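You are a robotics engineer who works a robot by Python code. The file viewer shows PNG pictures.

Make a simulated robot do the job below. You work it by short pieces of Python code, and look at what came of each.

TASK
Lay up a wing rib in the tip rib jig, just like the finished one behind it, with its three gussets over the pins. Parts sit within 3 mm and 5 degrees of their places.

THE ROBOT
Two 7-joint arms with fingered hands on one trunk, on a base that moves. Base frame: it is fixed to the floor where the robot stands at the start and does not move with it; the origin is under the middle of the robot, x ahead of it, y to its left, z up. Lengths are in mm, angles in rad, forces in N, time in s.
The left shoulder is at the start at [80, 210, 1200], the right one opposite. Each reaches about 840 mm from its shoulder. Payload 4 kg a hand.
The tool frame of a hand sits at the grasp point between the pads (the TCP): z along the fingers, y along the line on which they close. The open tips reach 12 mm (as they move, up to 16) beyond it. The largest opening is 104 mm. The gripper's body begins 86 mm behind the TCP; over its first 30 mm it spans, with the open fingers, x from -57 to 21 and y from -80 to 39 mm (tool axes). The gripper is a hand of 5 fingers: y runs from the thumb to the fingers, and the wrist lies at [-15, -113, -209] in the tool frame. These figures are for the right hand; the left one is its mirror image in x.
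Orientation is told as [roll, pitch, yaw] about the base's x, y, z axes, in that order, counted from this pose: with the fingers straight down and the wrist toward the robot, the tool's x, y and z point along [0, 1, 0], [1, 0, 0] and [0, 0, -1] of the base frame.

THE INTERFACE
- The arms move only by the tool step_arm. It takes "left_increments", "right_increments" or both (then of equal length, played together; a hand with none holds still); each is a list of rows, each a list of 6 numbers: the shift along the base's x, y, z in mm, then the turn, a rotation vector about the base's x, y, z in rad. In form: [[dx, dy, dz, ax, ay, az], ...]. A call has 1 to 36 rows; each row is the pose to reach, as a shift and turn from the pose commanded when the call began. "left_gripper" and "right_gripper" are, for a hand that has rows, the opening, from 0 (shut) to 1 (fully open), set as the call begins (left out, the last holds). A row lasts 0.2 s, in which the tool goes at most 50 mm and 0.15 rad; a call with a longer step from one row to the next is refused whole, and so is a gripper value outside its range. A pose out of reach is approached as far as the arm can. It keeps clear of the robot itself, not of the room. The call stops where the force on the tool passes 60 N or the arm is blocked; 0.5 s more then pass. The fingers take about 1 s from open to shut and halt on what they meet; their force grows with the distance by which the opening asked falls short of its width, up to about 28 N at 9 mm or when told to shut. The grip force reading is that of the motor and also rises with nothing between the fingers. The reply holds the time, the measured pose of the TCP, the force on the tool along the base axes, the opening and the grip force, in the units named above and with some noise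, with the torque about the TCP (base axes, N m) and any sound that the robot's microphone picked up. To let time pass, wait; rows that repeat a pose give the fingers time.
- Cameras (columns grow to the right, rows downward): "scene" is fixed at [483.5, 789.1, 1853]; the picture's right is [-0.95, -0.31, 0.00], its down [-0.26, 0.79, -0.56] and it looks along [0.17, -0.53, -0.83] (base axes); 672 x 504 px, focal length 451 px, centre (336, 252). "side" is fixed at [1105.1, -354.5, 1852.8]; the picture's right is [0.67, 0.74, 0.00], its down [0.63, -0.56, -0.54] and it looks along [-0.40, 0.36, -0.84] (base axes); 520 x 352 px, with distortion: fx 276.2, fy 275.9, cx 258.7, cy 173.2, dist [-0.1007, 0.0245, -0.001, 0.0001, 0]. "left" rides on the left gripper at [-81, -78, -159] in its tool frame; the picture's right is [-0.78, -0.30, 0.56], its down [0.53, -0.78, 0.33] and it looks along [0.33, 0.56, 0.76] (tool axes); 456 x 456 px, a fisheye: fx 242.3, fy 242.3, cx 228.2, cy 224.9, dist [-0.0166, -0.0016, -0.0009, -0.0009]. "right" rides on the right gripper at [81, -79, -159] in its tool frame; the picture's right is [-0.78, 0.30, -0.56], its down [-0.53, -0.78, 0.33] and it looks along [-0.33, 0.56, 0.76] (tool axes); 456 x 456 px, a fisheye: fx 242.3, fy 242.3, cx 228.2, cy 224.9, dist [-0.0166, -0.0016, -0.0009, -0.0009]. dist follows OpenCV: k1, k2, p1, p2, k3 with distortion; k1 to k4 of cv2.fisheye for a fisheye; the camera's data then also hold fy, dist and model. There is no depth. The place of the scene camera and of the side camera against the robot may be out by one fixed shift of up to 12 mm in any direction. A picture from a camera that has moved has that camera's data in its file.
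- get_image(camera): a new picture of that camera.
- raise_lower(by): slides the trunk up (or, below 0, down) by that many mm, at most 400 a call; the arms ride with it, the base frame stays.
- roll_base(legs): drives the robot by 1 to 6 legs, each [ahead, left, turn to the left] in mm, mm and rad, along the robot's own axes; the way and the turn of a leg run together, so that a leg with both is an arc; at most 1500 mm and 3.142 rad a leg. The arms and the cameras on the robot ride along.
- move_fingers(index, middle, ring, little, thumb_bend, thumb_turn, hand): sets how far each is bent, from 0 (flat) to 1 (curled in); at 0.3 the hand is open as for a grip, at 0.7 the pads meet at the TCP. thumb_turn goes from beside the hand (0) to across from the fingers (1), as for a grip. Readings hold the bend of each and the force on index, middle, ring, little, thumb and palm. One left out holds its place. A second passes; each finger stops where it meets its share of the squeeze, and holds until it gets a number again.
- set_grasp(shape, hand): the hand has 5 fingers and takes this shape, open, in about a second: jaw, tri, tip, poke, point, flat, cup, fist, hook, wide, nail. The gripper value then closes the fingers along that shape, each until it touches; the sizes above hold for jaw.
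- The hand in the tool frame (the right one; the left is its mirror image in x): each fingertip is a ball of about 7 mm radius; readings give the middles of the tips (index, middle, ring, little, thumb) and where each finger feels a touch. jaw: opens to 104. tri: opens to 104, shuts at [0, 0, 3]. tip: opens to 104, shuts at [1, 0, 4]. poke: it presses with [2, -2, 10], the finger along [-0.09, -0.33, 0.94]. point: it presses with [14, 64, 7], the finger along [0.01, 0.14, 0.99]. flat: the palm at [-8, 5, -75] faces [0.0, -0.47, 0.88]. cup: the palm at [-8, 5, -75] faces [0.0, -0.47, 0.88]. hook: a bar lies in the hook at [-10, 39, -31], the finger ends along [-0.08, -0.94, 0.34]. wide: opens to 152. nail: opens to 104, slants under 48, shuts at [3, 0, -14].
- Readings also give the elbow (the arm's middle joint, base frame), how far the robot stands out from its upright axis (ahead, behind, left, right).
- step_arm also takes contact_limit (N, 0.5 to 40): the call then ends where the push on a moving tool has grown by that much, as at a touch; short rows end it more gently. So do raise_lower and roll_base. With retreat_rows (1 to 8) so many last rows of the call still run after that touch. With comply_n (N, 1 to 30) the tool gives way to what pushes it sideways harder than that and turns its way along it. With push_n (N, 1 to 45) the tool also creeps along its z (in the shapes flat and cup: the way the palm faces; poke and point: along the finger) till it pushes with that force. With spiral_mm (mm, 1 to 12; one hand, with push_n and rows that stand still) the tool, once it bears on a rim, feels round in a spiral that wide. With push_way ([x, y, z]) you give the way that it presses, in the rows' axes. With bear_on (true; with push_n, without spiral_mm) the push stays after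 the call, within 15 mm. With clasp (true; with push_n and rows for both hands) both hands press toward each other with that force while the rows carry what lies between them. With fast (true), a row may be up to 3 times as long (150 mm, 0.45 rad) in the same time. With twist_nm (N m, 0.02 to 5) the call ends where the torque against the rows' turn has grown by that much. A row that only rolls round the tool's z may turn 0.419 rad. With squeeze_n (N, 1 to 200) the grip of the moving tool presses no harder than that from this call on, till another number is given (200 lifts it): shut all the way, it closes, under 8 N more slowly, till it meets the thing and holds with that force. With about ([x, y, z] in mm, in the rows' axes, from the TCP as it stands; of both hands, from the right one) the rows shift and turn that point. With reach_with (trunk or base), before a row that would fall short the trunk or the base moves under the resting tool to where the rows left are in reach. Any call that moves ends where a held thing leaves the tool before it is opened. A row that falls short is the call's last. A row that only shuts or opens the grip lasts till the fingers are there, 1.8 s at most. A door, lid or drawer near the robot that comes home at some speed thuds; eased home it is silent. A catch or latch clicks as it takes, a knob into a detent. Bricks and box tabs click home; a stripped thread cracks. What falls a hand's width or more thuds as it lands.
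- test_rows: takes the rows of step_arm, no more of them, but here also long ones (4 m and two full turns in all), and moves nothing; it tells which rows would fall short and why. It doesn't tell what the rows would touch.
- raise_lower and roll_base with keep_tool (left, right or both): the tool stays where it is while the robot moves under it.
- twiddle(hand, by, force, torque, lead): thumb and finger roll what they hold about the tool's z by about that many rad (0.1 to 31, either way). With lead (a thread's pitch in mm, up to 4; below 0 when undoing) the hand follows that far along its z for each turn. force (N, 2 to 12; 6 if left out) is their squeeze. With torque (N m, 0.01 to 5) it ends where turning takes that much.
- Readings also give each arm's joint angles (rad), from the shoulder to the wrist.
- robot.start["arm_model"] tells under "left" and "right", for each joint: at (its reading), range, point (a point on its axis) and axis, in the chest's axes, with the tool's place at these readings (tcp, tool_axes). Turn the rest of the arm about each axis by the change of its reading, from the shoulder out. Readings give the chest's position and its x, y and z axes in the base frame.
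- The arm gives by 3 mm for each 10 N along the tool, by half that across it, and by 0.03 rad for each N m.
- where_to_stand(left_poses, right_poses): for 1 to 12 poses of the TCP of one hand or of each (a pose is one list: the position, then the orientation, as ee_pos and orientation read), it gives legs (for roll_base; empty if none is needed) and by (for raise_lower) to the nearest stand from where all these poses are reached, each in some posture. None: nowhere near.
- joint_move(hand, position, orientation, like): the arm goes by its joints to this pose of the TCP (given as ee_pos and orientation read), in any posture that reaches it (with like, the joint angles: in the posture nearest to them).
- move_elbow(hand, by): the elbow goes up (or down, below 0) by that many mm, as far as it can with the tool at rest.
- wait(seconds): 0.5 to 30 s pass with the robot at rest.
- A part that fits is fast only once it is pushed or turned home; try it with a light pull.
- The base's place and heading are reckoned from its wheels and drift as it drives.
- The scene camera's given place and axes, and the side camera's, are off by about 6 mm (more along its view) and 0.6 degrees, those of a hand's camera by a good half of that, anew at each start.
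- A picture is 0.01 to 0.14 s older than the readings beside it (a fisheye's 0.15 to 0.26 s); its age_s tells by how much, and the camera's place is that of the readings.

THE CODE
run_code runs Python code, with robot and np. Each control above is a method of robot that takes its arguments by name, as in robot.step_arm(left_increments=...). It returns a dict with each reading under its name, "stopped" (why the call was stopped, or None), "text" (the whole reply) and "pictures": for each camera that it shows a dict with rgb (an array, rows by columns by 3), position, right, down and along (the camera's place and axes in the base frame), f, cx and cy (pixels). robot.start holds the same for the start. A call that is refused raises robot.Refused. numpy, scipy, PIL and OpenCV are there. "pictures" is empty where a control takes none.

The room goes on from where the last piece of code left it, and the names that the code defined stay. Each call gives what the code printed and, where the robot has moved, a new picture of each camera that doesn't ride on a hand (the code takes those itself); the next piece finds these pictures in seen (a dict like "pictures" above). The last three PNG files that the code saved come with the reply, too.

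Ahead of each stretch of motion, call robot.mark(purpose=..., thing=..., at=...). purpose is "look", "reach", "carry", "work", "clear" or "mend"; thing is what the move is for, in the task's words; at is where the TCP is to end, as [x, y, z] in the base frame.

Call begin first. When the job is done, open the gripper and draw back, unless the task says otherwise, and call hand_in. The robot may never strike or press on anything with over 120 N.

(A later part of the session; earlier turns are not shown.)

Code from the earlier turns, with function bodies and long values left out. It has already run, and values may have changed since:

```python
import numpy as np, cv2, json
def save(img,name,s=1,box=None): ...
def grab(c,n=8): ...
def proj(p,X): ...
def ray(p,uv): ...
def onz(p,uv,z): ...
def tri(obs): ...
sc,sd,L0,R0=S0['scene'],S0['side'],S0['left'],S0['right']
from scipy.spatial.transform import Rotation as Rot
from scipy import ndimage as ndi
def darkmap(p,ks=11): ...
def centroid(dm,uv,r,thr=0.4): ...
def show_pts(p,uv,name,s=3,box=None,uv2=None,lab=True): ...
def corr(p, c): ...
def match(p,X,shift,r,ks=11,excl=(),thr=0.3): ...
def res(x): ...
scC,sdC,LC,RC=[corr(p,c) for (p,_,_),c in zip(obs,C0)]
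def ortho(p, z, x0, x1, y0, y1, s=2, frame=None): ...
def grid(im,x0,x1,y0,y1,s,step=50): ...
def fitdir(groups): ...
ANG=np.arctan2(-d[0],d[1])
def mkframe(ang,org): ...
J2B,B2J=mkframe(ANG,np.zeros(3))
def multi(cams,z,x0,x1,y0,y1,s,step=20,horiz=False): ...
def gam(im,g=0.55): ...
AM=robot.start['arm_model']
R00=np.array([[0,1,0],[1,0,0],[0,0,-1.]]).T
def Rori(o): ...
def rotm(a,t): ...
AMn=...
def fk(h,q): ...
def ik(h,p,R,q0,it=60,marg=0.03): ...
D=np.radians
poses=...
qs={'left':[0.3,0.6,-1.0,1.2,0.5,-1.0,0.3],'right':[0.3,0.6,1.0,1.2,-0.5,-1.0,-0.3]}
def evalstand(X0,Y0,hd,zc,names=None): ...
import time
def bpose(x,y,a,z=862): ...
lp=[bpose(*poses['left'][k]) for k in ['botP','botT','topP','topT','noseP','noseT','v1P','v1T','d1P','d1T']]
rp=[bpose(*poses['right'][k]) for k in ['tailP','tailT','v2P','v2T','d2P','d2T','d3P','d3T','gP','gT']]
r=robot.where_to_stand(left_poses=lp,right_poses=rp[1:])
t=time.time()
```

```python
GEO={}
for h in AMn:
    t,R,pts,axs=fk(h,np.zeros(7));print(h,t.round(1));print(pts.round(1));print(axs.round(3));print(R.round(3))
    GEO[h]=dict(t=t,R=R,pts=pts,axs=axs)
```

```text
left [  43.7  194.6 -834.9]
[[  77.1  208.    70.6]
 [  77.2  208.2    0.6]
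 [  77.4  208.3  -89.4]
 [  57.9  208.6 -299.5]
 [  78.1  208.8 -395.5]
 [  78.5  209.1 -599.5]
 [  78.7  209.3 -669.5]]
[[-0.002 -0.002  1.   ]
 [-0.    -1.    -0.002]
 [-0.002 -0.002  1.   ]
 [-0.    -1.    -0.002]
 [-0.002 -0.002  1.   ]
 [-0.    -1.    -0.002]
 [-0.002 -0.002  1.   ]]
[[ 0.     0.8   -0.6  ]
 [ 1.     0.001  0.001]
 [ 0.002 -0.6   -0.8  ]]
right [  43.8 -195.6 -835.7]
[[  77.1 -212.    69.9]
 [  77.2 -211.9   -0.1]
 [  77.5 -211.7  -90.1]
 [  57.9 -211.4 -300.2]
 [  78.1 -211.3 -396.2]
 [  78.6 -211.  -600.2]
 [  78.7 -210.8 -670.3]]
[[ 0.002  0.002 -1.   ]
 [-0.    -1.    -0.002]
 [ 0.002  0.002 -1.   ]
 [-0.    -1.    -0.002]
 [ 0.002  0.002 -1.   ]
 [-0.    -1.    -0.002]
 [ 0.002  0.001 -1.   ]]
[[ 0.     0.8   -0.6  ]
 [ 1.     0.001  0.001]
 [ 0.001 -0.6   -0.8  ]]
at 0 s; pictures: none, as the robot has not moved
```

```python
def Ry_(t): c,s=np.cos(t),np.sin(t);return np.array([[c,0,-s],[0,1,0],[s,0,c]])  # about -y
RNG=AMn['left']['rng']
RT0=np.array([[0,.8,-.6],[1,0,0],[0,-.6,-.8]])
def zyz(R,sg):
    # R = Rz(a) Ry_(b) Rz(c); both branches
    b=np.arccos(np.clip(R[:,2,2],-1,1));a=np.arctan2(-R[:,1,2],-R[:,0,2]);c=np.arctan2(-R[:,2,1],R[:,2,0])
    w=lambda x:(x+np.pi)%(2*np.pi)-np.pi
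    return [np.c_[sg*a,b,sg*c],np.c_[sg*w(a+np.pi),-b,sg*w(c+np.pi)]]
def ikall(h,p,R,n=72):
    sg=1 if h=='left' else -1
    S=np.array([77.2,208.1 if h=='left' else -211.9,0.])
    W=p+R@np.array([15.*sg,-113.6,-208.5]);v=W-S;d=np.linalg.norm(v)
    if d>600: return np.zeros((0,7)),np.zeros((0,3)),d
    l=np.hypot(20,300);q4=np.pi-2*np.arcsin(d/2/l)-2*np.arctan2(20,300)
    e0=np.array([-20,0,-300.]);w0=e0+Ry_(q4)@np.array([20,0,-300.])
    Rr=Rot.align_vectors([v],[w0])[0].as_matrix()
    ph=np.linspace(0,2*np.pi,n,endpoint=False)
    Rs=Rot.from_rotvec(ph[:,None]*v/d).as_matrix()@Rr
    Rw=np.transpose(Rs@Ry_(q4),(0,2,1))@(R@RT0.T)
    Q=np.vstack([np.c_[a,np.full(n,q4),b] for a in zyz(Rs,sg) for b in zyz(Rw,sg)])
    E=np.tile(S+Rs@e0,(4,1))
    return Q,E,d
def margin(Q): return np.minimum(Q-RNG[:,0],RNG[:,1]-Q).min(1)
for h in AMn:
    Q,E,d=ikall(h,AMn[h]['tcp'],AMn[h]['R'],360);i=np.argmin(np.linalg.norm(Q-AMn[h]['at'],axis=1));print(Q[i],AMn[h]['at'],E[i])
def best(h,x,y,a,st,zc,z=868,tilt=0):
    X0,Y0,hd=st;Rz=Rot.from_euler('z',-D(hd)).as_matrix()
    p=Rz@np.array([x-X0,y-Y0,z-zc]);R=Rori([0,0,D(a-hd)])@Rot.from_euler('y',D(tilt)).as_matrix()
    Q,E,d=ikall(h,p,R,48)
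    if len(Q)==0: return -1,None,None
    m=margin(Q);sg=1 if h=='left' else -1
    m[(E[:,2]+zc<990)|(Q[:,5]>0)|(Q[:,1]<0)]=-1
    i=np.argmax(m);return m[i],Q[i],E[i]
need=[('left',k) for k in ['botP','botT','topP','topT','noseP','noseT','v1P','v1T','d1P','d1T']]+[('right',k) for k in ['tailP','tailT','v2P','v2T','d2P','d2T','d3P','d3T','gP','gT']]
out=[]
for X0 in (280,300,320,340):
  for Y0 in (-30,20,70):
    for hd in (-5,0,5,10):
        ms=[max(best(h,*poses[h][k],(X0,Y0,hd),zc)[0] for zc in (1130,1200,1270,1350)) for h,k in need]
        out.append((min(ms),X0,Y0,hd,need[int(np.argmin(ms))][1],np.sort(ms)[1]))
for o in sorted(out)[::-1][:14]: print(o)
```

```text
[ 1.256  1.449 -0.554  1.966  1.431 -2.021  0.488] [ 1.261  1.451 -0.561  1.966  1.434 -2.013  0.489] [158.867 492.532 -53.188]
[-0.729  1.176  0.377  1.652 -0.698 -2.019 -0.093] [-0.734  1.177  0.384  1.65  -0.705 -2.014 -0.098] [ 273.482  -26.773 -132.67 ]
(np.float64(-0.01678740910416643), 320, 70, 0, 'd3T', np.float64(-0.006697894441732188))
(np.float64(-0.017003518900857717), 300, 70, 5, 'd2T', np.float64(0.027041393052562146))
(np.float64(-0.04964374625749546), 340, 70, -5, 'd3T', np.float64(0.005848121562822772))
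(np.float64(-0.12244744685365205), 340, 70, 0, 'd2T', np.float64(-0.1023515957111849))
(np.float64(-0.1421825281580702), 320, 70, 5, 'd2T', np.float64(-0.05057345025863347))
(np.float64(-0.1450012310268396), 300, 20, 5, 'd3T', np.float64(0.06018340108053433))
(np.float64(-0.15077488949283246), 320, -30, 5, 'd3T', np.float64(0.052962438508182164))
(np.float64(-0.1530225839635504), 300, 70, 10, 'd2T', np.float64(0.010015074090774068))
(np.float64(-0.1627870208769462), 320, 20, 0, 'd3T', np.float64(-0.005296972139368972))
(np.float64(-0.1994679208808896), 340, -30, 0, 'd1T', np.float64(-0.11455093635861191))
(np.float64(-0.21292685047280102), 340, -30, 5, 'd3T', np.float64(-0.07748124243772558))
(np.float64(-0.2203185837888917), 300, 20, 10, 'd3T', np.float64(0.019580375093809166))
(np.float64(-0.2213514929328646), 340, 20, -5, 'd1T', np.float64(-0.1701972064278734))
(np.float64(-0.22321788064157566), 340, 70, 5, 'd2T', np.float64(-0.10149456447388827))
at 0 s; pictures: none, as the robot has not moved
```

```python
for st in [(220,0,0),(250,0,0),(250,40,0),(280,0,0),(280,40,0),(270,60,-8)]:
    print(st)
    s_=''
    for h in poses:
        for k in poses[h]:
            ms=[best(h,*poses[h][k],st,zc)[0] for zc in (1130,1200,1270,1350)]
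            s_+=f" {h[0]}:{k} {max(ms):.2f}@{(1130,1200,1270,1350)[int(np.argmax(ms))]}"
    print(s_)
    for tl in (-10,-20,-30,10,20,30):
        print('  tilt',tl,[round(max(best(h,*poses[h][k],st,zc,tilt=tl)[0] for zc in (1130,1200,1270,1350)),2) for h in poses for k in ('tailP','tailT')],end='')
    print()
```

```text
(220, 0, 0)
 l:botP 0.25@1130 l:botT 0.58@1350 l:topP -1.00@1130 l:topT 0.85@1350 l:noseP -1.00@1130 l:noseT 0.52@1200 l:v1P 0.94@1200 l:v1T 0.79@1270 l:tailP -1.00@1130 l:tailT 1.03@1200 l:d1P 0.99@1270 l:d1T 0.26@1270 l:v2P 0.88@1350 l:v2T 1.15@1350 r:tailP -1.00@1130 r:tailT 0.40@1200 r:v2P 1.11@1270 r:v2T 0.63@1200 r:d1P 1.00@1270 r:d1T 0.50@1350 r:d2P 1.04@1350 r:d2T 0.40@1270 r:d3P 1.02@1350 r:d3T 0.22@1200 r:gP 0.98@1350 r:gP90 0.41@1200 r:gT 0.65@1350 r:gT90 0.91@1350
  tilt -10 [-1, np.float64(0.93), -1, np.float64(0.32)]  tilt -20 [-1, np.float64(0.87), -1, np.float64(0.33)]  tilt -30 [-1, np.float64(0.71), -1, np.float64(0.29)]  tilt 10 [-1, np.float64(1.06), -1, np.float64(0.49)]  tilt 20 [-1, np.float64(1.1), -1, np.float64(0.59)]  tilt 30 [-1, np.float64(1.1), -1, np.float64(0.54)]
(250, 0, 0)
 l:botP 0.39@1200 l:botT 0.51@1350 l:topP 0.22@1130 l:topT 0.81@1350 l:noseP -1.00@1130 l:noseT 0.44@1200 l:v1P 0.97@1270 l:v1T 0.69@1270 l:tailP -1.00@1130 l:tailT 1.05@1200 l:d1P 0.96@1350 l:d1T 0.18@1200 l:v2P 0.81@1350 l:v2T 1.10@1350 r:tailP -1.00@1130 r:tailT 0.34@1200 r:v2P 1.10@1350 r:v2T 0.52@1200 r:d1P 0.98@1350 r:d1T 0.45@1350 r:d2P 0.98@1350 r:d2T 0.29@1270 r:d3P 1.07@1350 r:d3T 0.15@1200 r:gP 0.91@1350 r:gP90 0.47@1200 r:gT 0.53@1350 r:gT90 0.71@1270
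  tilt -10 [-1, np.float64(1.03), -1, np.float64(0.29)]  tilt -20 [-1, np.float64(0.91), -1, np.float64(0.3)]  tilt -30 [-1, np.float64(0.85), np.float64(0.27), np.float64(0.27)]  tilt 10 [-1, np.float64(1.1), -1, np.float64(0.41)]  tilt 20 [-1, np.float64(1.12), -1, np.float64(0.51)]  tilt 30 [np.float64(0.22), np.float64(1.04), -1, np.float64(0.53)]
(250, 40, 0)
 l:botP 0.49@1200 l:botT 0.54@1350 l:topP 0.40@1130 l:topT 0.78@1350 l:noseP -1.00@1130 l:noseT 0.52@1200 l:v1P 1.03@1270 l:v1T 0.72@1270 l:tailP -1.00@1130 l:tailT 0.94@1200 l:d1P 0.93@1270 l:d1T 0.20@1200 l:v2P 0.77@1350 l:v2T 1.18@1350 r:tailP -1.00@1130 r:tailT 0.32@1200 r:v2P 1.18@1350 r:v2T 0.53@1200 r:d1P 1.06@1350 r:d1T 0.40@1350 r:d2P 1.00@1350 r:d2T 0.22@1200 r:d3P 1.05@1350 r:d3T 0.15@1200 r:gP 0.92@1350 r:gP90 0.36@1200 r:gT 0.42@1200 r:gT90 0.64@1270
  tilt -10 [-1, np.float64(0.91), -1, np.float64(0.28)]  tilt -20 [-1, np.float64(0.77), np.float64(0.04), np.float64(0.35)]  tilt -30 [-1, np.float64(0.61), np.float64(0.46), np.float64(0.29)]  tilt 10 [-1, np.float64(1.03), -1, np.float64(0.4)]  tilt 20 [-1, np.float64(1.01), -1, np.float64(0.51)]  tilt 30 [np.float64(0.25), np.float64(0.99), -1, np.float64(0.48)]
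(280, 0, 0)
 l:botP 0.45@1200 l:botT 0.43@1350 l:topP 0.43@1200 l:topT 0.77@1350 l:noseP 0.28@1130 l:noseT 0.39@1200 l:v1P 0.94@1270 l:v1T 0.58@1270 l:tailP -1.00@1130 l:tailT 1.09@1270 l:d1P 1.05@1350 l:d1T 0.10@1200 l:v2P 0.73@1350 l:v2T 1.09@1350 r:tailP -1.00@1130 r:tailT 0.26@1200 r:v2P 1.18@1350 r:v2T 0.43@1200 r:d1P 1.05@1350 r:d1T 0.39@1350 r:d2P 0.68@1270 r:d2T 0.21@1200 r:d3P 1.01@1350 r:d3T 0.08@1200 r:gP 0.88@1350 r:gP90 0.55@1270 r:gT 0.45@1350 r:gT90 0.63@1270
  tilt -10 [-1, np.float64(1.06), -1, np.float64(0.38)]  tilt -20 [-1, np.float64(1.0), np.float64(0.3), np.float64(0.32)]  tilt -30 [-1, np.float64(0.92), np.float64(0.58), np.float64(0.26)]  tilt 10 [-1, np.float64(1.12), -1, np.float64(0.36)]  tilt 20 [np.float64(0.2), np.float64(1.06), -1, np.float64(0.43)]  tilt 30 [np.float64(0.57), np.float64(0.99), -1, np.float64(0.5)]
(280, 40, 0)
 l:botP 0.57@1270 l:botT 0.47@1350 l:topP 0.54@1200 l:topT 0.76@1350 l:noseP 0.36@1130 l:noseT 0.44@1200 l:v1P 0.97@1270 l:v1T 0.64@1270 l:tailP -1.00@1130 l:tailT 1.02@1200 l:d1P 0.99@1350 l:d1T 0.14@1200 l:v2P 0.71@1350 l:v2T 1.14@1350 r:tailP -1.00@1130 r:tailT 0.24@1200 r:v2P 1.16@1350 r:v2T 0.45@1200 r:d1P 1.06@1350 r:d1T 0.34@1350 r:d2P 0.76@1350 r:d2T 0.15@1200 r:d3P 1.01@1350 r:d3T 0.08@1200 r:gP 0.85@1350 r:gP90 0.42@1200 r:gT 0.36@1200 r:gT90 0.52@1270
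  tilt -10 [-1, np.float64(0.92), np.float64(0.01), np.float64(0.37)]  tilt -20 [-1, np.float64(0.88), np.float64(0.48), np.float64(0.33)]  tilt -30 [-1, np.float64(0.74), np.float64(0.71), np.float64(0.29)]  tilt 10 [-1, np.float64(1.03), -1, np.float64(0.34)]  tilt 20 [np.float64(0.22), np.float64(1.0), -1, np.float64(0.43)]  tilt 30 [np.float64(0.59), np.float64(1.01), -1, np.float64(0.5)]
(270, 60, -8)
 l:botP 0.57@1270 l:botT 0.46@1350 l:topP 0.59@1200 l:topT 0.70@1350 l:noseP 0.56@1130 l:noseT 0.34@1200 l:v1P 0.96@1350 l:v1T 0.57@1270 l:tailP -1.00@1130 l:tailT 1.02@1200 l:d1P 1.04@1350 l:d1T 0.11@1200 l:v2P 0.71@1350 l:v2T 1.17@1350 r:tailP -1.00@1130 r:tailT 0.43@1270 r:v2P 1.15@1350 r:v2T 0.61@1200 r:d1P 1.03@1350 r:d1T 0.42@1350 r:d2P 1.01@1350 r:d2T 0.23@1200 r:d3P 0.99@1350 r:d3T 0.18@1200 r:gP 0.94@1350 r:gP90 0.24@1130 r:gT 0.40@1200 r:gT90 0.66@1270
  tilt -10 [-1, np.float64(0.94), -1, np.float64(0.35)]  tilt -20 [-1, np.float64(0.9), -1, np.float64(0.34)]  tilt -30 [-1, np.float64(0.77), np.float64(0.4), np.float64(0.29)]  tilt 10 [-1, np.float64(1.01), -1, np.float64(0.54)]  tilt 20 [np.float64(0.46), np.float64(0.99), -1, np.float64(0.56)]  tilt 30 [np.float64(0.74), np.float64(0.99), -1, np.float64(0.46)]
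at 0 s; pictures: none, as the robot has not moved
```

```python
def orthof(p,z,x0,x1,y0,y1,s=1,frame=None):
    frame=frame or J2B
    xs=x1-(np.arange(int((x1-x0)*s))+.5)/s;ys=y1-(np.arange(int((y1-y0)*s))+.5)/s
    Y,X=np.meshgrid(ys,xs);uv=proj(p,frame(np.c_[X.ravel(),Y.ravel(),np.full(X.size,z)])).astype(np.float32)
    return cv2.remap(p['f32'].astype(np.float32),uv[:,0].reshape(X.shape),uv[:,1].reshape(X.shape),cv2.INTER_CUBIC)
def sweep(pairs,box,zs,b1=2,b2=8,top=False):
    out=[]
    for a,b in pairs:
        sc_=[]
        for z in zs:
            A,B=[orthof(p,z,*box).mean(2) for p in (a,b)]
            if top: A,B=[np.clip(x-np.median(x)*1.08,0,None) for x in (A,B)]
            A,B=[cv2.GaussianBlur(x,(0,0),b1)-cv2.GaussianBlur(x,(0,0),b2) for x in (A,B)]
            sc_.append(np.corrcoef(A.ravel(),B.ravel())[0,1])
        out.append((float(zs[int(np.argmax(sc_))]),round(float(max(sc_)),2)))
    return out
zs=np.arange(850,890,0.5);prs=[(scC,sdC),(scC,LC),(sdC,LC),(LC,RC),(sdC,RC),(scC,RC)]
print('table',sweep(prs,(680,790,-160,0),zs,2.5,15))
print('table2',sweep(prs,(840,930,-330,-100),zs,2.5,15))
print('text',sweep(prs,(637,657,-330,-115),zs,1.5,8))
print('v2 top',sweep(prs,(720,840,-90,100),zs,1.5,15,True))
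print('d2 top',sweep(prs[:3],(690,735,-395,-165),zs,1.5,15,True))
save(np.vstack([ortho(c,876,575,630,20,90,10,J2B) for c in (scC,LC)]),'a.png')
save(L0['rgb'],'b.png',14,(318,185,382,240))
save(sc['rgb'],'c.png',14,(270,220,330,295))
```

```text
table [(860.5, 0.93), (861.5, 0.94), (861.0, 0.94), (860.0, 0.98), (861.5, 0.95), (862.5, 0.95)]
table2 [(860.0, 0.88), (872.5, 0.74), (872.0, 0.6), (859.5, 0.96), (873.0, 0.65), (873.5, 0.75)]
text [(878.5, 0.77), (879.5, 0.79), (879.0, 0.97), (878.5, 0.97), (879.5, 0.96), (879.5, 0.81)]
v2 top [(874.0, 0.96), (874.0, 0.97), (874.5, 0.94), (874.5, 0.95), (875.5, 0.96), (875.0, 0.96)]
d2 top [(874.0, 0.98), (873.5, 0.98), (874.0, 0.99)]
at 0 s; pictures: a.png, b.png, c.png
```

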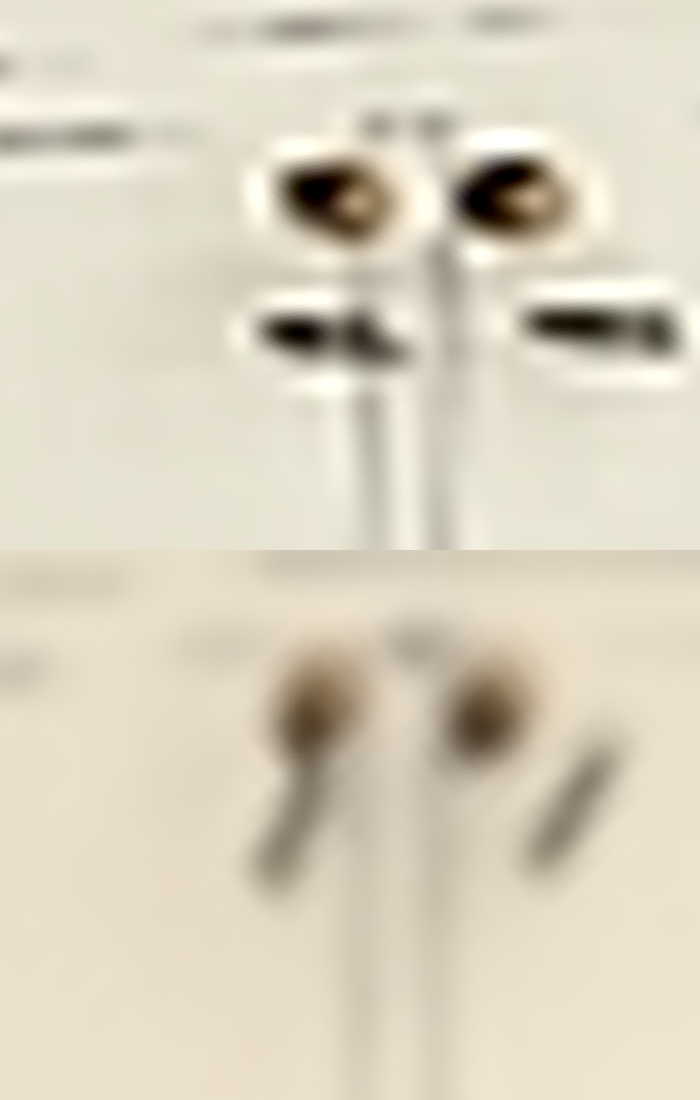

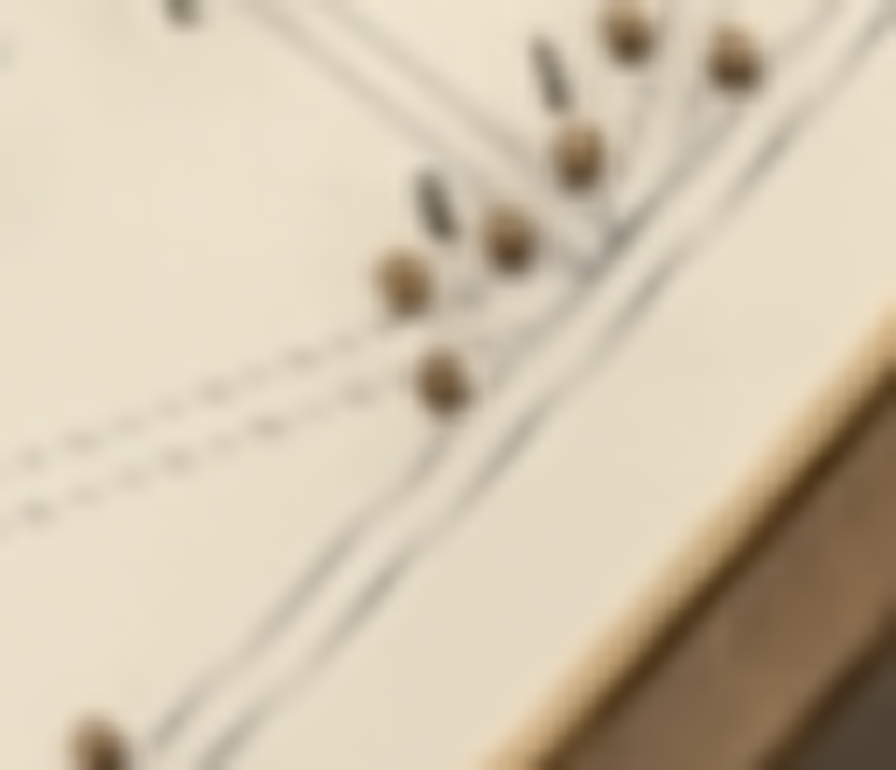

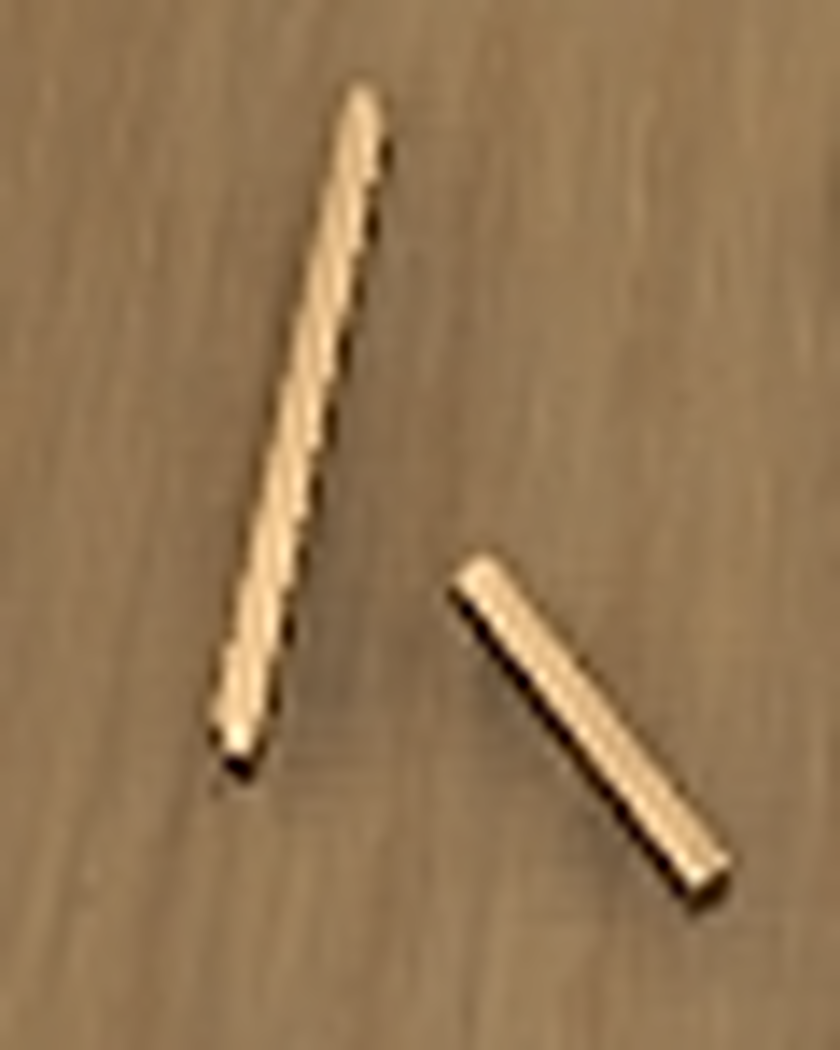

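```python
poses['left'].update(d2P=(713,-281,-1),d2T=(560,-47,24),d3T=(556,-233,-28),noseP2=(995,215,-25),noseT2=(550,220,-66))
for st in [(280,60,-13.76),(300,60,-13.76),(320,60,-13.76),(290,40,-8),(300,90,-13.76),(280,0,-13.76)]:
    print(st)
    for zc in (1150,1220,1290):
        print(' ',zc,' '.join(f"{k} {best('left',*poses['left'][k],st,zc)[0]:.2f}" for k in poses['left']),'| tilt',[round(float(best('left',*poses['left']['tailP'],st,zc,tilt=tl)[0]),2) for tl in (10,15,20)])
    print('  R',' '.join(f"{k} {best('right',*poses['right'][k],st,1250)[0]:.2f}" for k in poses['right']))
```

```text
(280, 60, -13.76)
  1150 botP 0.33 botT 0.32 topP 0.54 topT 0.45 noseP 0.77 noseT 0.18 v1P 0.55 v1T 0.27 tailP -1.00 tailT 0.93 d1P 0.65 d1T -0.09 v2P 0.52 v2T 0.73 d2P 0.65 d2T 0.18 d3T 0.56 noseP2 0.95 noseT2 0.10 | tilt [0.38, 0.56, 0.7]
  1220 botP 0.38 botT 0.31 topP 0.63 topT 0.48 noseP 0.66 noseT 0.17 v1P 0.61 v1T 0.39 tailP -1.00 tailT 1.07 d1P 0.73 d1T -0.05 v2P 0.54 v2T 0.82 d2P 0.55 d2T 0.17 d3T 0.66 noseP2 0.91 noseT2 0.08 | tilt [0.18, 0.42, 0.58]
  1290 botP 0.43 botT 0.34 topP 0.65 topT 0.48 noseP 0.45 noseT 0.12 v1P 0.75 v1T 0.35 tailP -1.00 tailT 0.96 d1P 0.88 d1T -0.19 v2P 0.58 v2T 0.96 d2P 0.31 d2T 0.22 d3T 0.69 noseP2 0.75 noseT2 0.10 | tilt [-1.0, 0.06, 0.33]
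  R tailP -1.00 tailT 0.52 v2P 1.08 v2T 0.67 d1P 0.92 d1T 0.38 d2P 0.74 d2T 0.32 d3P 0.97 d3T 0.23 gP 0.82 gP90 -1.00 gT 0.39 gT90 0.65
(300, 60, -13.76)
  1150 botP 0.30 botT 0.28 topP 0.56 topT 0.42 noseP 0.90 noseT 0.17 v1P 0.52 v1T 0.21 tailP 0.14 tailT 0.94 d1P 0.60 d1T -0.12 v2P 0.46 v2T 0.69 d2P 0.61 d2T 0.13 d3T 0.56 noseP2 0.96 noseT2 0.05 | tilt [0.59, 0.73, 0.83]
  1220 botP 0.32 botT 0.27 topP 0.64 topT 0.43 noseP 0.81 noseT 0.22 v1P 0.58 v1T 0.33 tailP -1.00 tailT 1.08 d1P 0.69 d1T -0.13 v2P 0.50 v2T 0.79 d2P 0.61 d2T 0.12 d3T 0.61 noseP2 1.03 noseT2 0.10 | tilt [0.45, 0.61, 0.74]
  1290 botP 0.37 botT 0.30 topP 0.68 topT 0.43 noseP 0.63 noseT 0.12 v1P 0.71 v1T 0.27 tailP -1.00 tailT 0.99 d1P 0.84 d1T -0.25 v2P 0.50 v2T 0.93 d2P 0.39 d2T 0.18 d3T 0.68 noseP2 0.88 noseT2 0.04 | tilt [0.14, 0.38, 0.54]
  R tailP -1.00 tailT 0.46 v2P 1.06 v2T 0.59 d1P 0.88 d1T 0.34 d2P 0.71 d2T 0.24 d3P 0.92 d3T 0.13 gP 0.77 gP90 0.03 gT 0.35 gT90 0.60
(320, 60, -13.76)
  1150 botP 0.23 botT 0.23 topP 0.54 topT 0.39 noseP 0.92 noseT 0.12 v1P 0.49 v1T 0.15 tailP 0.43 tailT 0.94 d1P 0.60 d1T -0.14 v2P 0.42 v2T 0.66 d2P 0.58 d2T 0.09 d3T 0.52 noseP2 0.94 noseT2 0.01 | tilt [0.74, 0.79, 0.85]
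  1220 botP 0.29 botT 0.22 topP 0.58 topT 0.45 noseP 0.93 noseT 0.22 v1P 0.55 v1T 0.29 tailP 0.26 tailT 1.06 d1P 0.64 d1T -0.19 v2P 0.46 v2T 0.75 d2P 0.66 d2T 0.08 d3T 0.62 noseP2 0.98 noseT2 0.11 | tilt [0.64, 0.76, 0.87]
  1290 botP 0.32 botT 0.25 topP 0.63 topT 0.42 noseP 0.77 noseT 0.10 v1P 0.66 v1T 0.19 tailP -1.00 tailT 1.02 d1P 0.78 d1T -0.30 v2P 0.42 v2T 0.90 d2P 0.46 d2T 0.14 d3T 0.65 noseP2 0.99 noseT2 -0.03 | tilt [0.42, 0.57, 0.7]
  R tailP -1.00 tailT 0.40 v2P 1.02 v2T 0.54 d1P 0.84 d1T 0.29 d2P 0.67 d2T 0.15 d3P 0.88 d3T 0.04 gP 0.67 gP90 0.30 gT 0.33 gT90 0.54
(290, 40, -8)
  1150 botP 0.45 botT 0.32 topP 0.54 topT 0.47 noseP 0.69 noseT 0.23 v1P 0.67 v1T 0.28 tailP -1.00 tailT 0.95 d1P 0.65 d1T -0.08 v2P 0.47 v2T 0.72 d2P 0.63 d2T 0.20 d3T 0.59 noseP2 0.95 noseT2 0.13 | tilt [0.25, 0.47, 0.63]
  1220 botP 0.48 botT 0.30 topP 0.58 topT 0.48 noseP 0.57 noseT 0.23 v1P 0.70 v1T 0.40 tailP -1.00 tailT 1.08 d1P 0.74 d1T -0.04 v2P 0.50 v2T 0.81 d2P 0.59 d2T 0.20 d3T 0.64 noseP2 0.85 noseT2 0.12 | tilt [-1.0, 0.31, 0.49]
  1290 botP 0.54 botT 0.33 topP 0.60 topT 0.49 noseP 0.34 noseT 0.15 v1P 0.79 v1T 0.38 tailP -1.00 tailT 0.98 d1P 0.88 d1T -0.18 v2P 0.55 v2T 0.96 d2P 0.36 d2T 0.23 d3T 0.69 noseP2 0.68 noseT2 0.08 | tilt [-1.0, -1.0, 0.2]
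  R tailP -1.00 tailT 0.36 v2P 1.02 v2T 0.54 d1P 0.86 d1T 0.32 d2P 0.69 d2T 0.22 d3P 0.85 d3T 0.06 gP 0.68 gP90 0.38 gT 0.35 gT90 0.58
(300, 90, -13.76)
  1150 botP 0.28 botT 0.33 topP 0.61 topT 0.40 noseP 0.92 noseT 0.13 v1P 0.57 v1T 0.26 tailP 0.10 tailT 0.94 d1P 0.63 d1T -0.05 v2P 0.45 v2T 0.80 d2P 0.48 d2T 0.18 d3T 0.56 noseP2 0.94 noseT2 -0.00 | tilt [0.57, 0.72, 0.84]
  1220 botP 0.34 botT 0.30 topP 0.65 topT 0.47 noseP 0.83 noseT 0.17 v1P 0.58 v1T 0.38 tailP -1.00 tailT 0.98 d1P 0.68 d1T 0.03 v2P 0.49 v2T 0.89 d2P 0.32 d2T 0.19 d3T 0.64 noseP2 1.04 noseT2 0.03 | tilt [0.44, 0.6, 0.73]
  1290 botP 0.37 botT 0.32 topP 0.71 topT 0.48 noseP 0.65 noseT 0.07 v1P 0.74 v1T 0.34 tailP -1.00 tailT 0.82 d1P 0.85 d1T -0.13 v2P 0.49 v2T 1.03 d2P -1.00 d2T 0.22 d3T 0.72 noseP2 0.89 noseT2 -0.04 | tilt [0.11, 0.37, 0.53]
  R tailP -1.00 tailT 0.46 v2P 1.03 v2T 0.59 d1P 0.88 d1T 0.29 d2P 0.69 d2T 0.20 d3P 0.93 d3T 0.18 gP 0.77 gP90 -1.00 gT 0.32 gT90 0.56
(280, 0, -13.76)
  1150 botP 0.37 botT 0.21 topP 0.45 topT 0.41 noseP 0.69 noseT 0.21 v1P 0.51 v1T 0.21 tailP -1.00 tailT 0.92 d1P 0.71 d1T -0.13 v2P 0.57 v2T 0.55 d2P 0.56 d2T 0.09 d3T 0.53 noseP2 0.96 noseT2 0.07 | tilt [0.35, 0.53, 0.67]
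  1220 botP 0.41 botT 0.21 topP 0.53 topT 0.43 noseP 0.57 noseT 0.25 v1P 0.58 v1T 0.34 tailP -1.00 tailT 1.04 d1P 0.72 d1T -0.17 v2P 0.57 v2T 0.64 d2P 0.64 d2T 0.10 d3T 0.57 noseP2 0.87 noseT2 0.16 | tilt [0.14, 0.39, 0.55]
  1290 botP 0.49 botT 0.25 topP 0.45 topT 0.45 noseP 0.33 noseT 0.22 v1P 0.68 v1T 0.26 tailP -1.00 tailT 1.12 d1P 0.87 d1T -0.28 v2P 0.55 v2T 0.79 d2P 0.76 d2T 0.15 d3T 0.64 noseP2 0.70 noseT2 0.10 | tilt [-1.0, -1.0, 0.28]
  R tailP -1.00 tailT 0.53 v2P 1.08 v2T 0.69 d1P 0.90 d1T 0.43 d2P 0.79 d2T 0.46 d3P 0.98 d3T 0.23 gP 0.80 gP90 0.43 gT 0.45 gT90 0.75
at 0 s; pictures: none, as the robot has not moved
```

```python
a=[grid(ortho(c,873.5,460,1090,310,510,2,J2B),460,1090,310,510,2,20) for c in (scC,sdC)]
save(np.hstack(a),'a.png')
zs=np.arange(860,905,0.5)
print('bot',sweep([(scC,sdC)],(480,1000,440,500),zs,1.5,15,True))
def redness(p):
    q=dict(p);f=p['f32'];q['f32']=np.repeat(((f[:,:,0]-f[:,:,1])/(f[:,:,0]+f[:,:,1]+1)*500)[:,:,None],3,2);return q
print('gus',sweep([(redness(scC),redness(sdC)),(redness(scC),redness(LC)),(redness(sdC),redness(LC))],(550,760,-500,-400),zs,2,15))
save(multi((scC,sdC,LC),882,545,770,-505,-395,4,10,True),'b.png')
```

```text
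bot [(873.5, 0.9)]
gus [(872.0, 0.63), (871.0, 0.44), (872.0, 0.4)]
at 0 s; pictures: a.png, b.png
```

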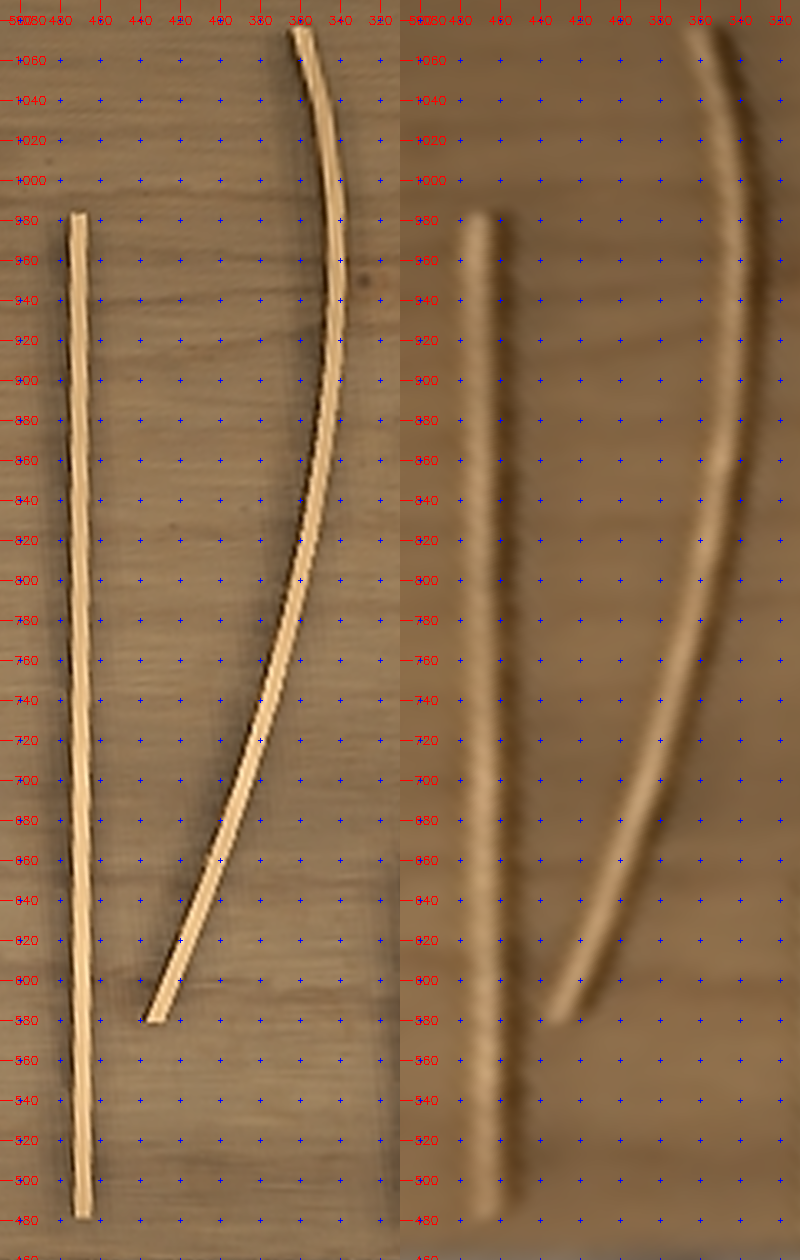

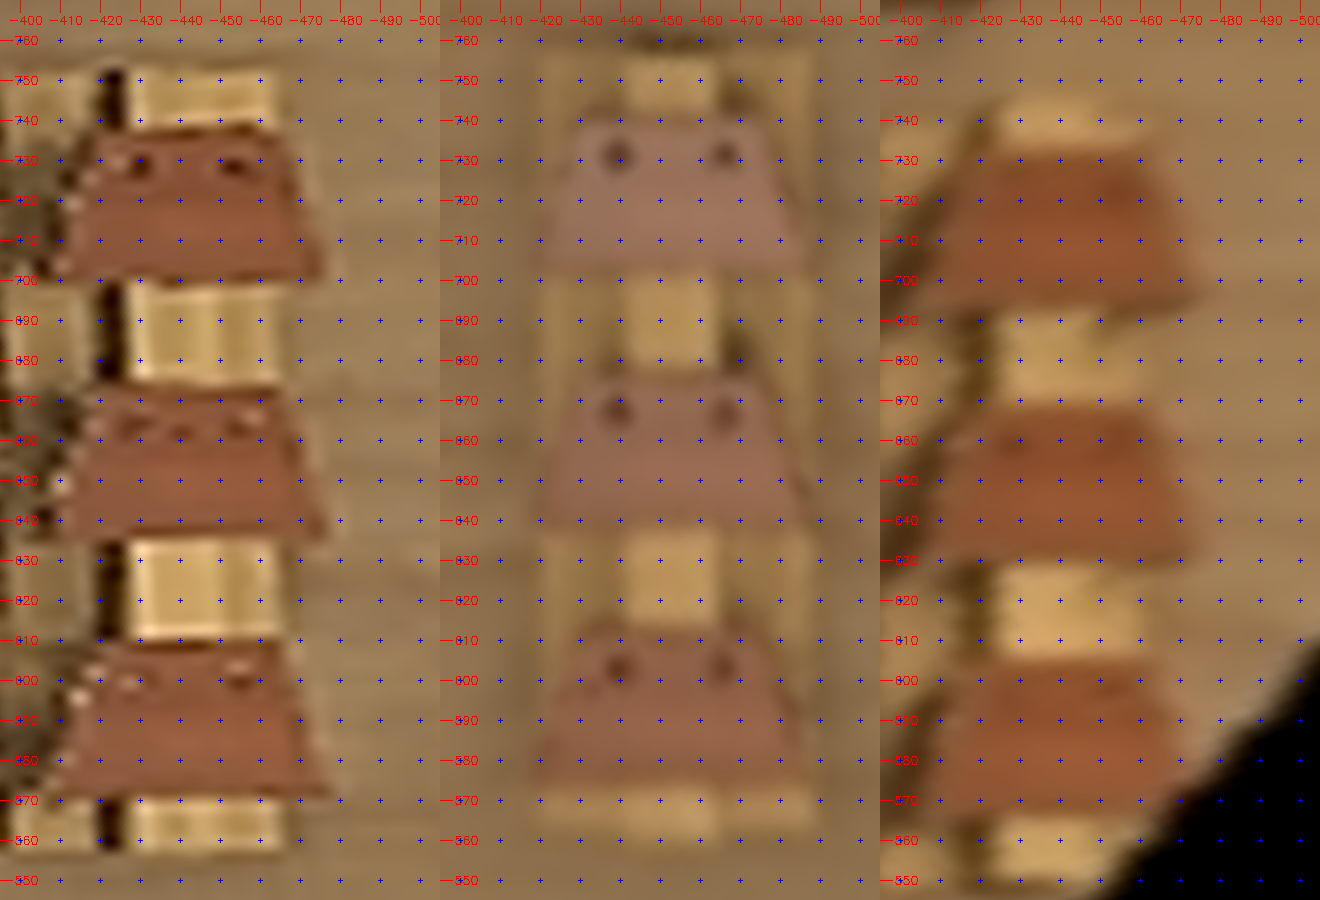

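```python
LOG=[]
last=robot.start
def rec(r,tag=''):
    global last
    last=r;LOG.append((tag,{k:v for k,v in r.items() if k!='pictures'}));return r
def pose(h,r=None):
    r=r or last
    return np.array(r[h+'_ee_pos'],float),Rori(r[h+'_orientation'])
def brief(h,r=None):
    r=r or last;p,R=pose(h,r)
    print(h,'t',r['time_s'],'J',B2J(p).round(1),'ori',np.round(np.degrees(np.array(r[h+'_orientation'])-[0,0,ANG]),2),'F',r[h+'_wrist_force'],'open',r[h+'_opening'],'grip',r[h+'_grasp_force'],'stop',r['stopped'])
    print('   q',r[h+'_joint angles'],'elbowJ',B2J(r[h+'_elbow']).round(0),'chest',r['chest position'])
    print('   tips',r[h+'_fingertips'],'ff',r[h+'_finger forces'])
def RJ(psi,tilt=0,roll=0): return Rori([0,0,D(psi)+ANG])@Rot.from_euler('y',D(tilt)).as_matrix()@Rot.from_euler('x',D(roll)).as_matrix()
def path(p0,R0,wps,vmax=40,wmax=0.12,smooth=0.18,nmin=2,n=None):
    # wps: list of (p,R) in base frame; returns rows with rounded corners and eased speed
    P=[p0]+[np.asarray(w[0],float) for w in wps];Rs=[Rot.from_matrix(R0)]+[Rot.from_matrix(w[1]) for w in wps]
    rv=[(r*Rs[0].inv()).as_rotvec() for r in Rs]
    for i in range(1,len(rv)):
        if np.linalg.norm(rv[i]-rv[i-1])>np.pi: rv[i]=rv[i]*(1-2*np.pi/np.linalg.norm(rv[i]))
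    V=np.c_[np.array(P)-p0,np.array(rv)]
    vm=[w[2] if len(w)>2 else vmax for w in wps]
    seg=np.array([max(np.linalg.norm(V[i+1,:3]-V[i,:3])/vm[i],np.linalg.norm(V[i+1,3:]-V[i,3:])/wmax,1e-3) for i in range(len(wps))])
    T=np.r_[0,np.cumsum(seg)];k=min(2.0,max(T[-1],0.5))
    tt=np.arange(-k,T[-1]+2*k,0.02)
    Vd=np.array([np.interp(tt,T,V[:,j]) for j in range(6)]).T
    Vd=ndi.uniform_filter1d(Vd,max(1,int(k/0.02)),axis=0,mode='nearest')
    N=n or max(nmin,int(np.ceil(T[-1]+k)))
    ts=-k/2+(T[-1]+k)*np.arange(1,N+1)/N
    rows=np.array([np.interp(ts,tt,Vd[:,j]) for j in range(6)]).T;rows[-1]=V[-1]
    return rows
def go(h,wps,grip=None,vmax=40,wmax=0.12,test=False,hold=0,**kw):
    p0,R0=pose(h)
    rows=path(p0,R0,[(J2B(w[0]),)+tuple(w[1:]) for w in wps],vmax,wmax)
    if hold: rows=np.vstack([rows]+[rows[-1:]]*hold)
    a={h+'_increments':rows.round(4).tolist()}
    if test: 
        r=robot.test_rows(**a);print(len(rows),r['text']);return r
    if grip is not None: a[h+'_gripper']=float(grip)
    return rec(robot.step_arm(**a,**kw))
def mark(purpose,thing,atJ): robot.mark(purpose=purpose,thing=thing,at=[float(v) for v in J2B(atJ).round(0)])
mark('reach','bottom cap strip',[732,470,872])
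r=rec(robot.roll_base(legs=[[265,75,0]]))
print(r['text'])
```

```text
time_s: 2.6
left_ee_pos: [643.5, 413.1, 1178.7]
left_orientation: [-0.004, 0.005, 0.005]
left_wrist_force: [-0.1, -0.7, 0.0]
left_ft_torque: [-0.02, 0.0, -0.02]
left_opening: 103.7
left_grasp_force: 0.0
left_shape: jaw
left_bend: [0.3, 0.3, 0.3, 0.3, 0.3, 0.97]
left_finger forces: [0.0, 0.0, 0.1, 0.0, 0.1, 0.0]
left_fingertips: [[-6.4, 58.3, 3.5], [10.6, 59.4, 3.9], [27.8, 60.4, -0.1], [43.2, 56.8, -19.8], [0.1, -58.6, 2.6]]
left_joint angles: [1.258, 1.45, -0.562, 1.963, 1.435, -2.012, 0.489]
left_elbow: [422.3, 568.5, 1147.3]
right_ee_pos: [779.1, 29.0, 1128.6]
right_orientation: [-0.001, 0.003, 0.004]
right_wrist_force: [-0.5, -0.5, -0.2]
right_ft_torque: [0.0, -0.01, 0.02]
right_opening: 103.5
right_grasp_force: 0.0
right_shape: jaw
right_bend: [0.3, 0.3, 0.3, 0.3, 0.3, 0.97]
right_finger forces: [0.0, 0.1, 0.0, 0.1, 0.1, 0.0]
right_fingertips: [[6.0, 57.2, 2.7], [-11.4, 58.5, 3.8], [-28.4, 58.8, 0.2], [-43.6, 57.0, -19.0], [0.0, -59.1, 1.5]]
right_joint angles: [-0.735, 1.176, 0.384, 1.648, -0.705, -2.014, -0.098]
right_elbow: [537.0, 51.3, 1071.1]
trunk travel left (down, up): [-575.0, 265.0]
robot x, y, heading: [262.5, 73.4, 0.008]
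stands out: [592.0, 270.0, 569.0, 299.0]
chest position: [266.4, 74.9, 1199.2]
chest axes: [[1.0, 0.0034, -0.0032], [-0.0034, 1.0, -0.0019], [0.0032, 0.0019, 1.0]]
at 3 s; pictures: scene, side
```

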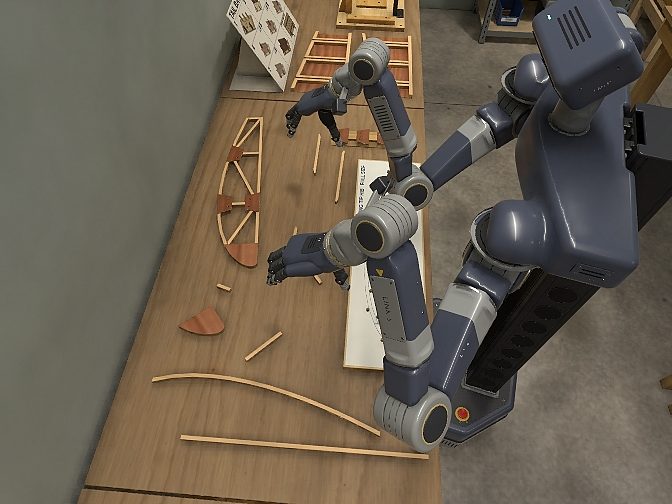

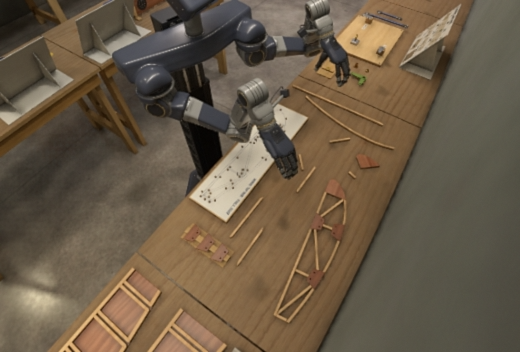

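```python
VIEWS=[]
def shot(c,n=8,tag=''):
    p=grab(c,n);p['read']={k:v for k,v in last.items() if k!='pictures'};p['tag']=tag;VIEWS.append(p);return p
L1=shot('left');R1=shot('right')
def camtool(p):
    h=p['cam'];t,R=pose(h,p['read']);Rc=np.array([p['right'],p['down'],p['along']]).T
    return R.T@(p['position']-t),R.T@Rc
for p in (L0,R0): p['read']={k:v for k,v in robot.start.items() if k!='pictures'}
for p in (L0,L1,R0,R1):
    a,b=camtool(p);print(p['cam'],a,Rot.from_matrix(b).as_rotvec())
save(L1['rgb'],'a.png',2);save(R1['rgb'],'b.png',2)
def chest():
    return np.array(last['chest position']),np.array(last['chest axes']).T
def sols(h,pJ,R,n=72,show=True,zc=None):
    c,Rc=chest()
    if zc is not None: c=np.array([c[0],c[1],zc])
    Q,E,d=ikall(h,Rc.T@(J2B(pJ)-c),Rc.T@R,n);m=margin(Q) if len(Q) else np.zeros(0);ok=m>0.03
    Q,E,m=Q[ok],B2J(E[ok]@Rc.T+c),m[ok]
    if show:
        for q,e,mm in zip(Q,E,m): print(q.round(2),e.round(0),round(mm,2))
    return Q,E,m
_=sols('right',[610,-420,1010],RJ(45),36)
```

```text
left [ -81.839  -79.8   -159.077] [-0.673 -0.671 -2.504]
left [ -82.042  -79.604 -158.577] [-0.674 -0.671 -2.505]
right [  83.824  -78.758 -158.674] [-0.673  0.672  2.508]
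right [  84.96   -80.238 -159.345] [-0.676  0.669  2.507]
[-0.15  1.8   1.72  1.64  1.76  1.92  0.71] [ 594. -220. 1270.] 0.09
[-0.12  1.93  1.85  1.64  1.63  1.79  0.69] [ 582. -227. 1308.] 0.22
[-0.08  2.05  1.99  1.64  1.51  1.66  0.69] [ 565. -239. 1343.] 0.12
[ 1.4   2.04 -1.97  1.64 -0.41  0.91  1.81] [ 268. -478. 1341.] 0.13
[ 1.44  1.92 -1.83  1.64 -0.61  0.97  1.95] [ 253. -492. 1306.] 0.25
[ 1.47  1.79 -1.71  1.64 -0.79  1.05  2.07] [ 244. -502. 1268.] 0.37
[ 1.48  1.66 -1.59  1.64 -0.95  1.15  2.16] [ 240. -507. 1228.] 0.39
[ 1.47  1.54 -1.47  1.64 -1.1   1.26  2.23] [ 241. -509. 1187.] 0.4
[ 1.45  1.41 -1.35  1.64 -1.23  1.37  2.28] [ 248. -506. 1147.] 0.42
[ 1.41  1.29 -1.22  1.64 -1.36  1.5   2.31] [ 260. -499. 1110.] 0.45
[ 1.36  1.17 -1.08  1.64 -1.48  1.62  2.33] [ 277. -487. 1075.] 0.38
[ 1.28  1.06 -0.93  1.64 -1.59  1.75  2.34] [ 299. -472. 1044.] 0.26
[ 1.18  0.97 -0.76  1.64 -1.72  1.88  2.33] [ 324. -453. 1018.] 0.13
[-0.15  1.8   1.72  1.64 -1.39 -1.92 -2.43] [ 594. -220. 1270.] 0.09
[-0.12  1.93  1.85  1.64 -1.51 -1.79 -2.45] [ 582. -227. 1308.] 0.22
[-0.08  2.05  1.99  1.64 -1.63 -1.66 -2.45] [ 565. -239. 1343.] 0.12
[ 1.4   2.04 -1.97  1.64  2.73 -0.91 -1.33] [ 268. -478. 1341.] 0.13
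[ 1.44  1.92 -1.83  1.64  2.53 -0.97 -1.19] [ 253. -492. 1306.] 0.25
[ 1.47  1.79 -1.71  1.64  2.35 -1.05 -1.08] [ 244. -502. 1268.] 0.37
[ 1.48  1.66 -1.59  1.64  2.19 -1.15 -0.98] [ 240. -507. 1228.] 0.39
[ 1.47  1.54 -1.47  1.64  2.04 -1.26 -0.91] [ 241. -509. 1187.] 0.4
[ 1.45  1.41 -1.35  1.64  1.91 -1.37 -0.86] [ 248. -506. 1147.] 0.42
[ 1.41  1.29 -1.22  1.64  1.79 -1.5  -0.83] [ 260. -499. 1110.] 0.45
[ 1.36  1.17 -1.08  1.64  1.67 -1.62 -0.81] [ 277. -487. 1075.] 0.38
[ 1.28  1.06 -0.93  1.64  1.55 -1.75 -0.8 ] [ 299. -472. 1044.] 0.26
[ 1.18  0.97 -0.76  1.64  1.42 -1.88 -0.81] [ 324. -453. 1018.] 0.13
at 3 s; pictures: a.png, b.png
```

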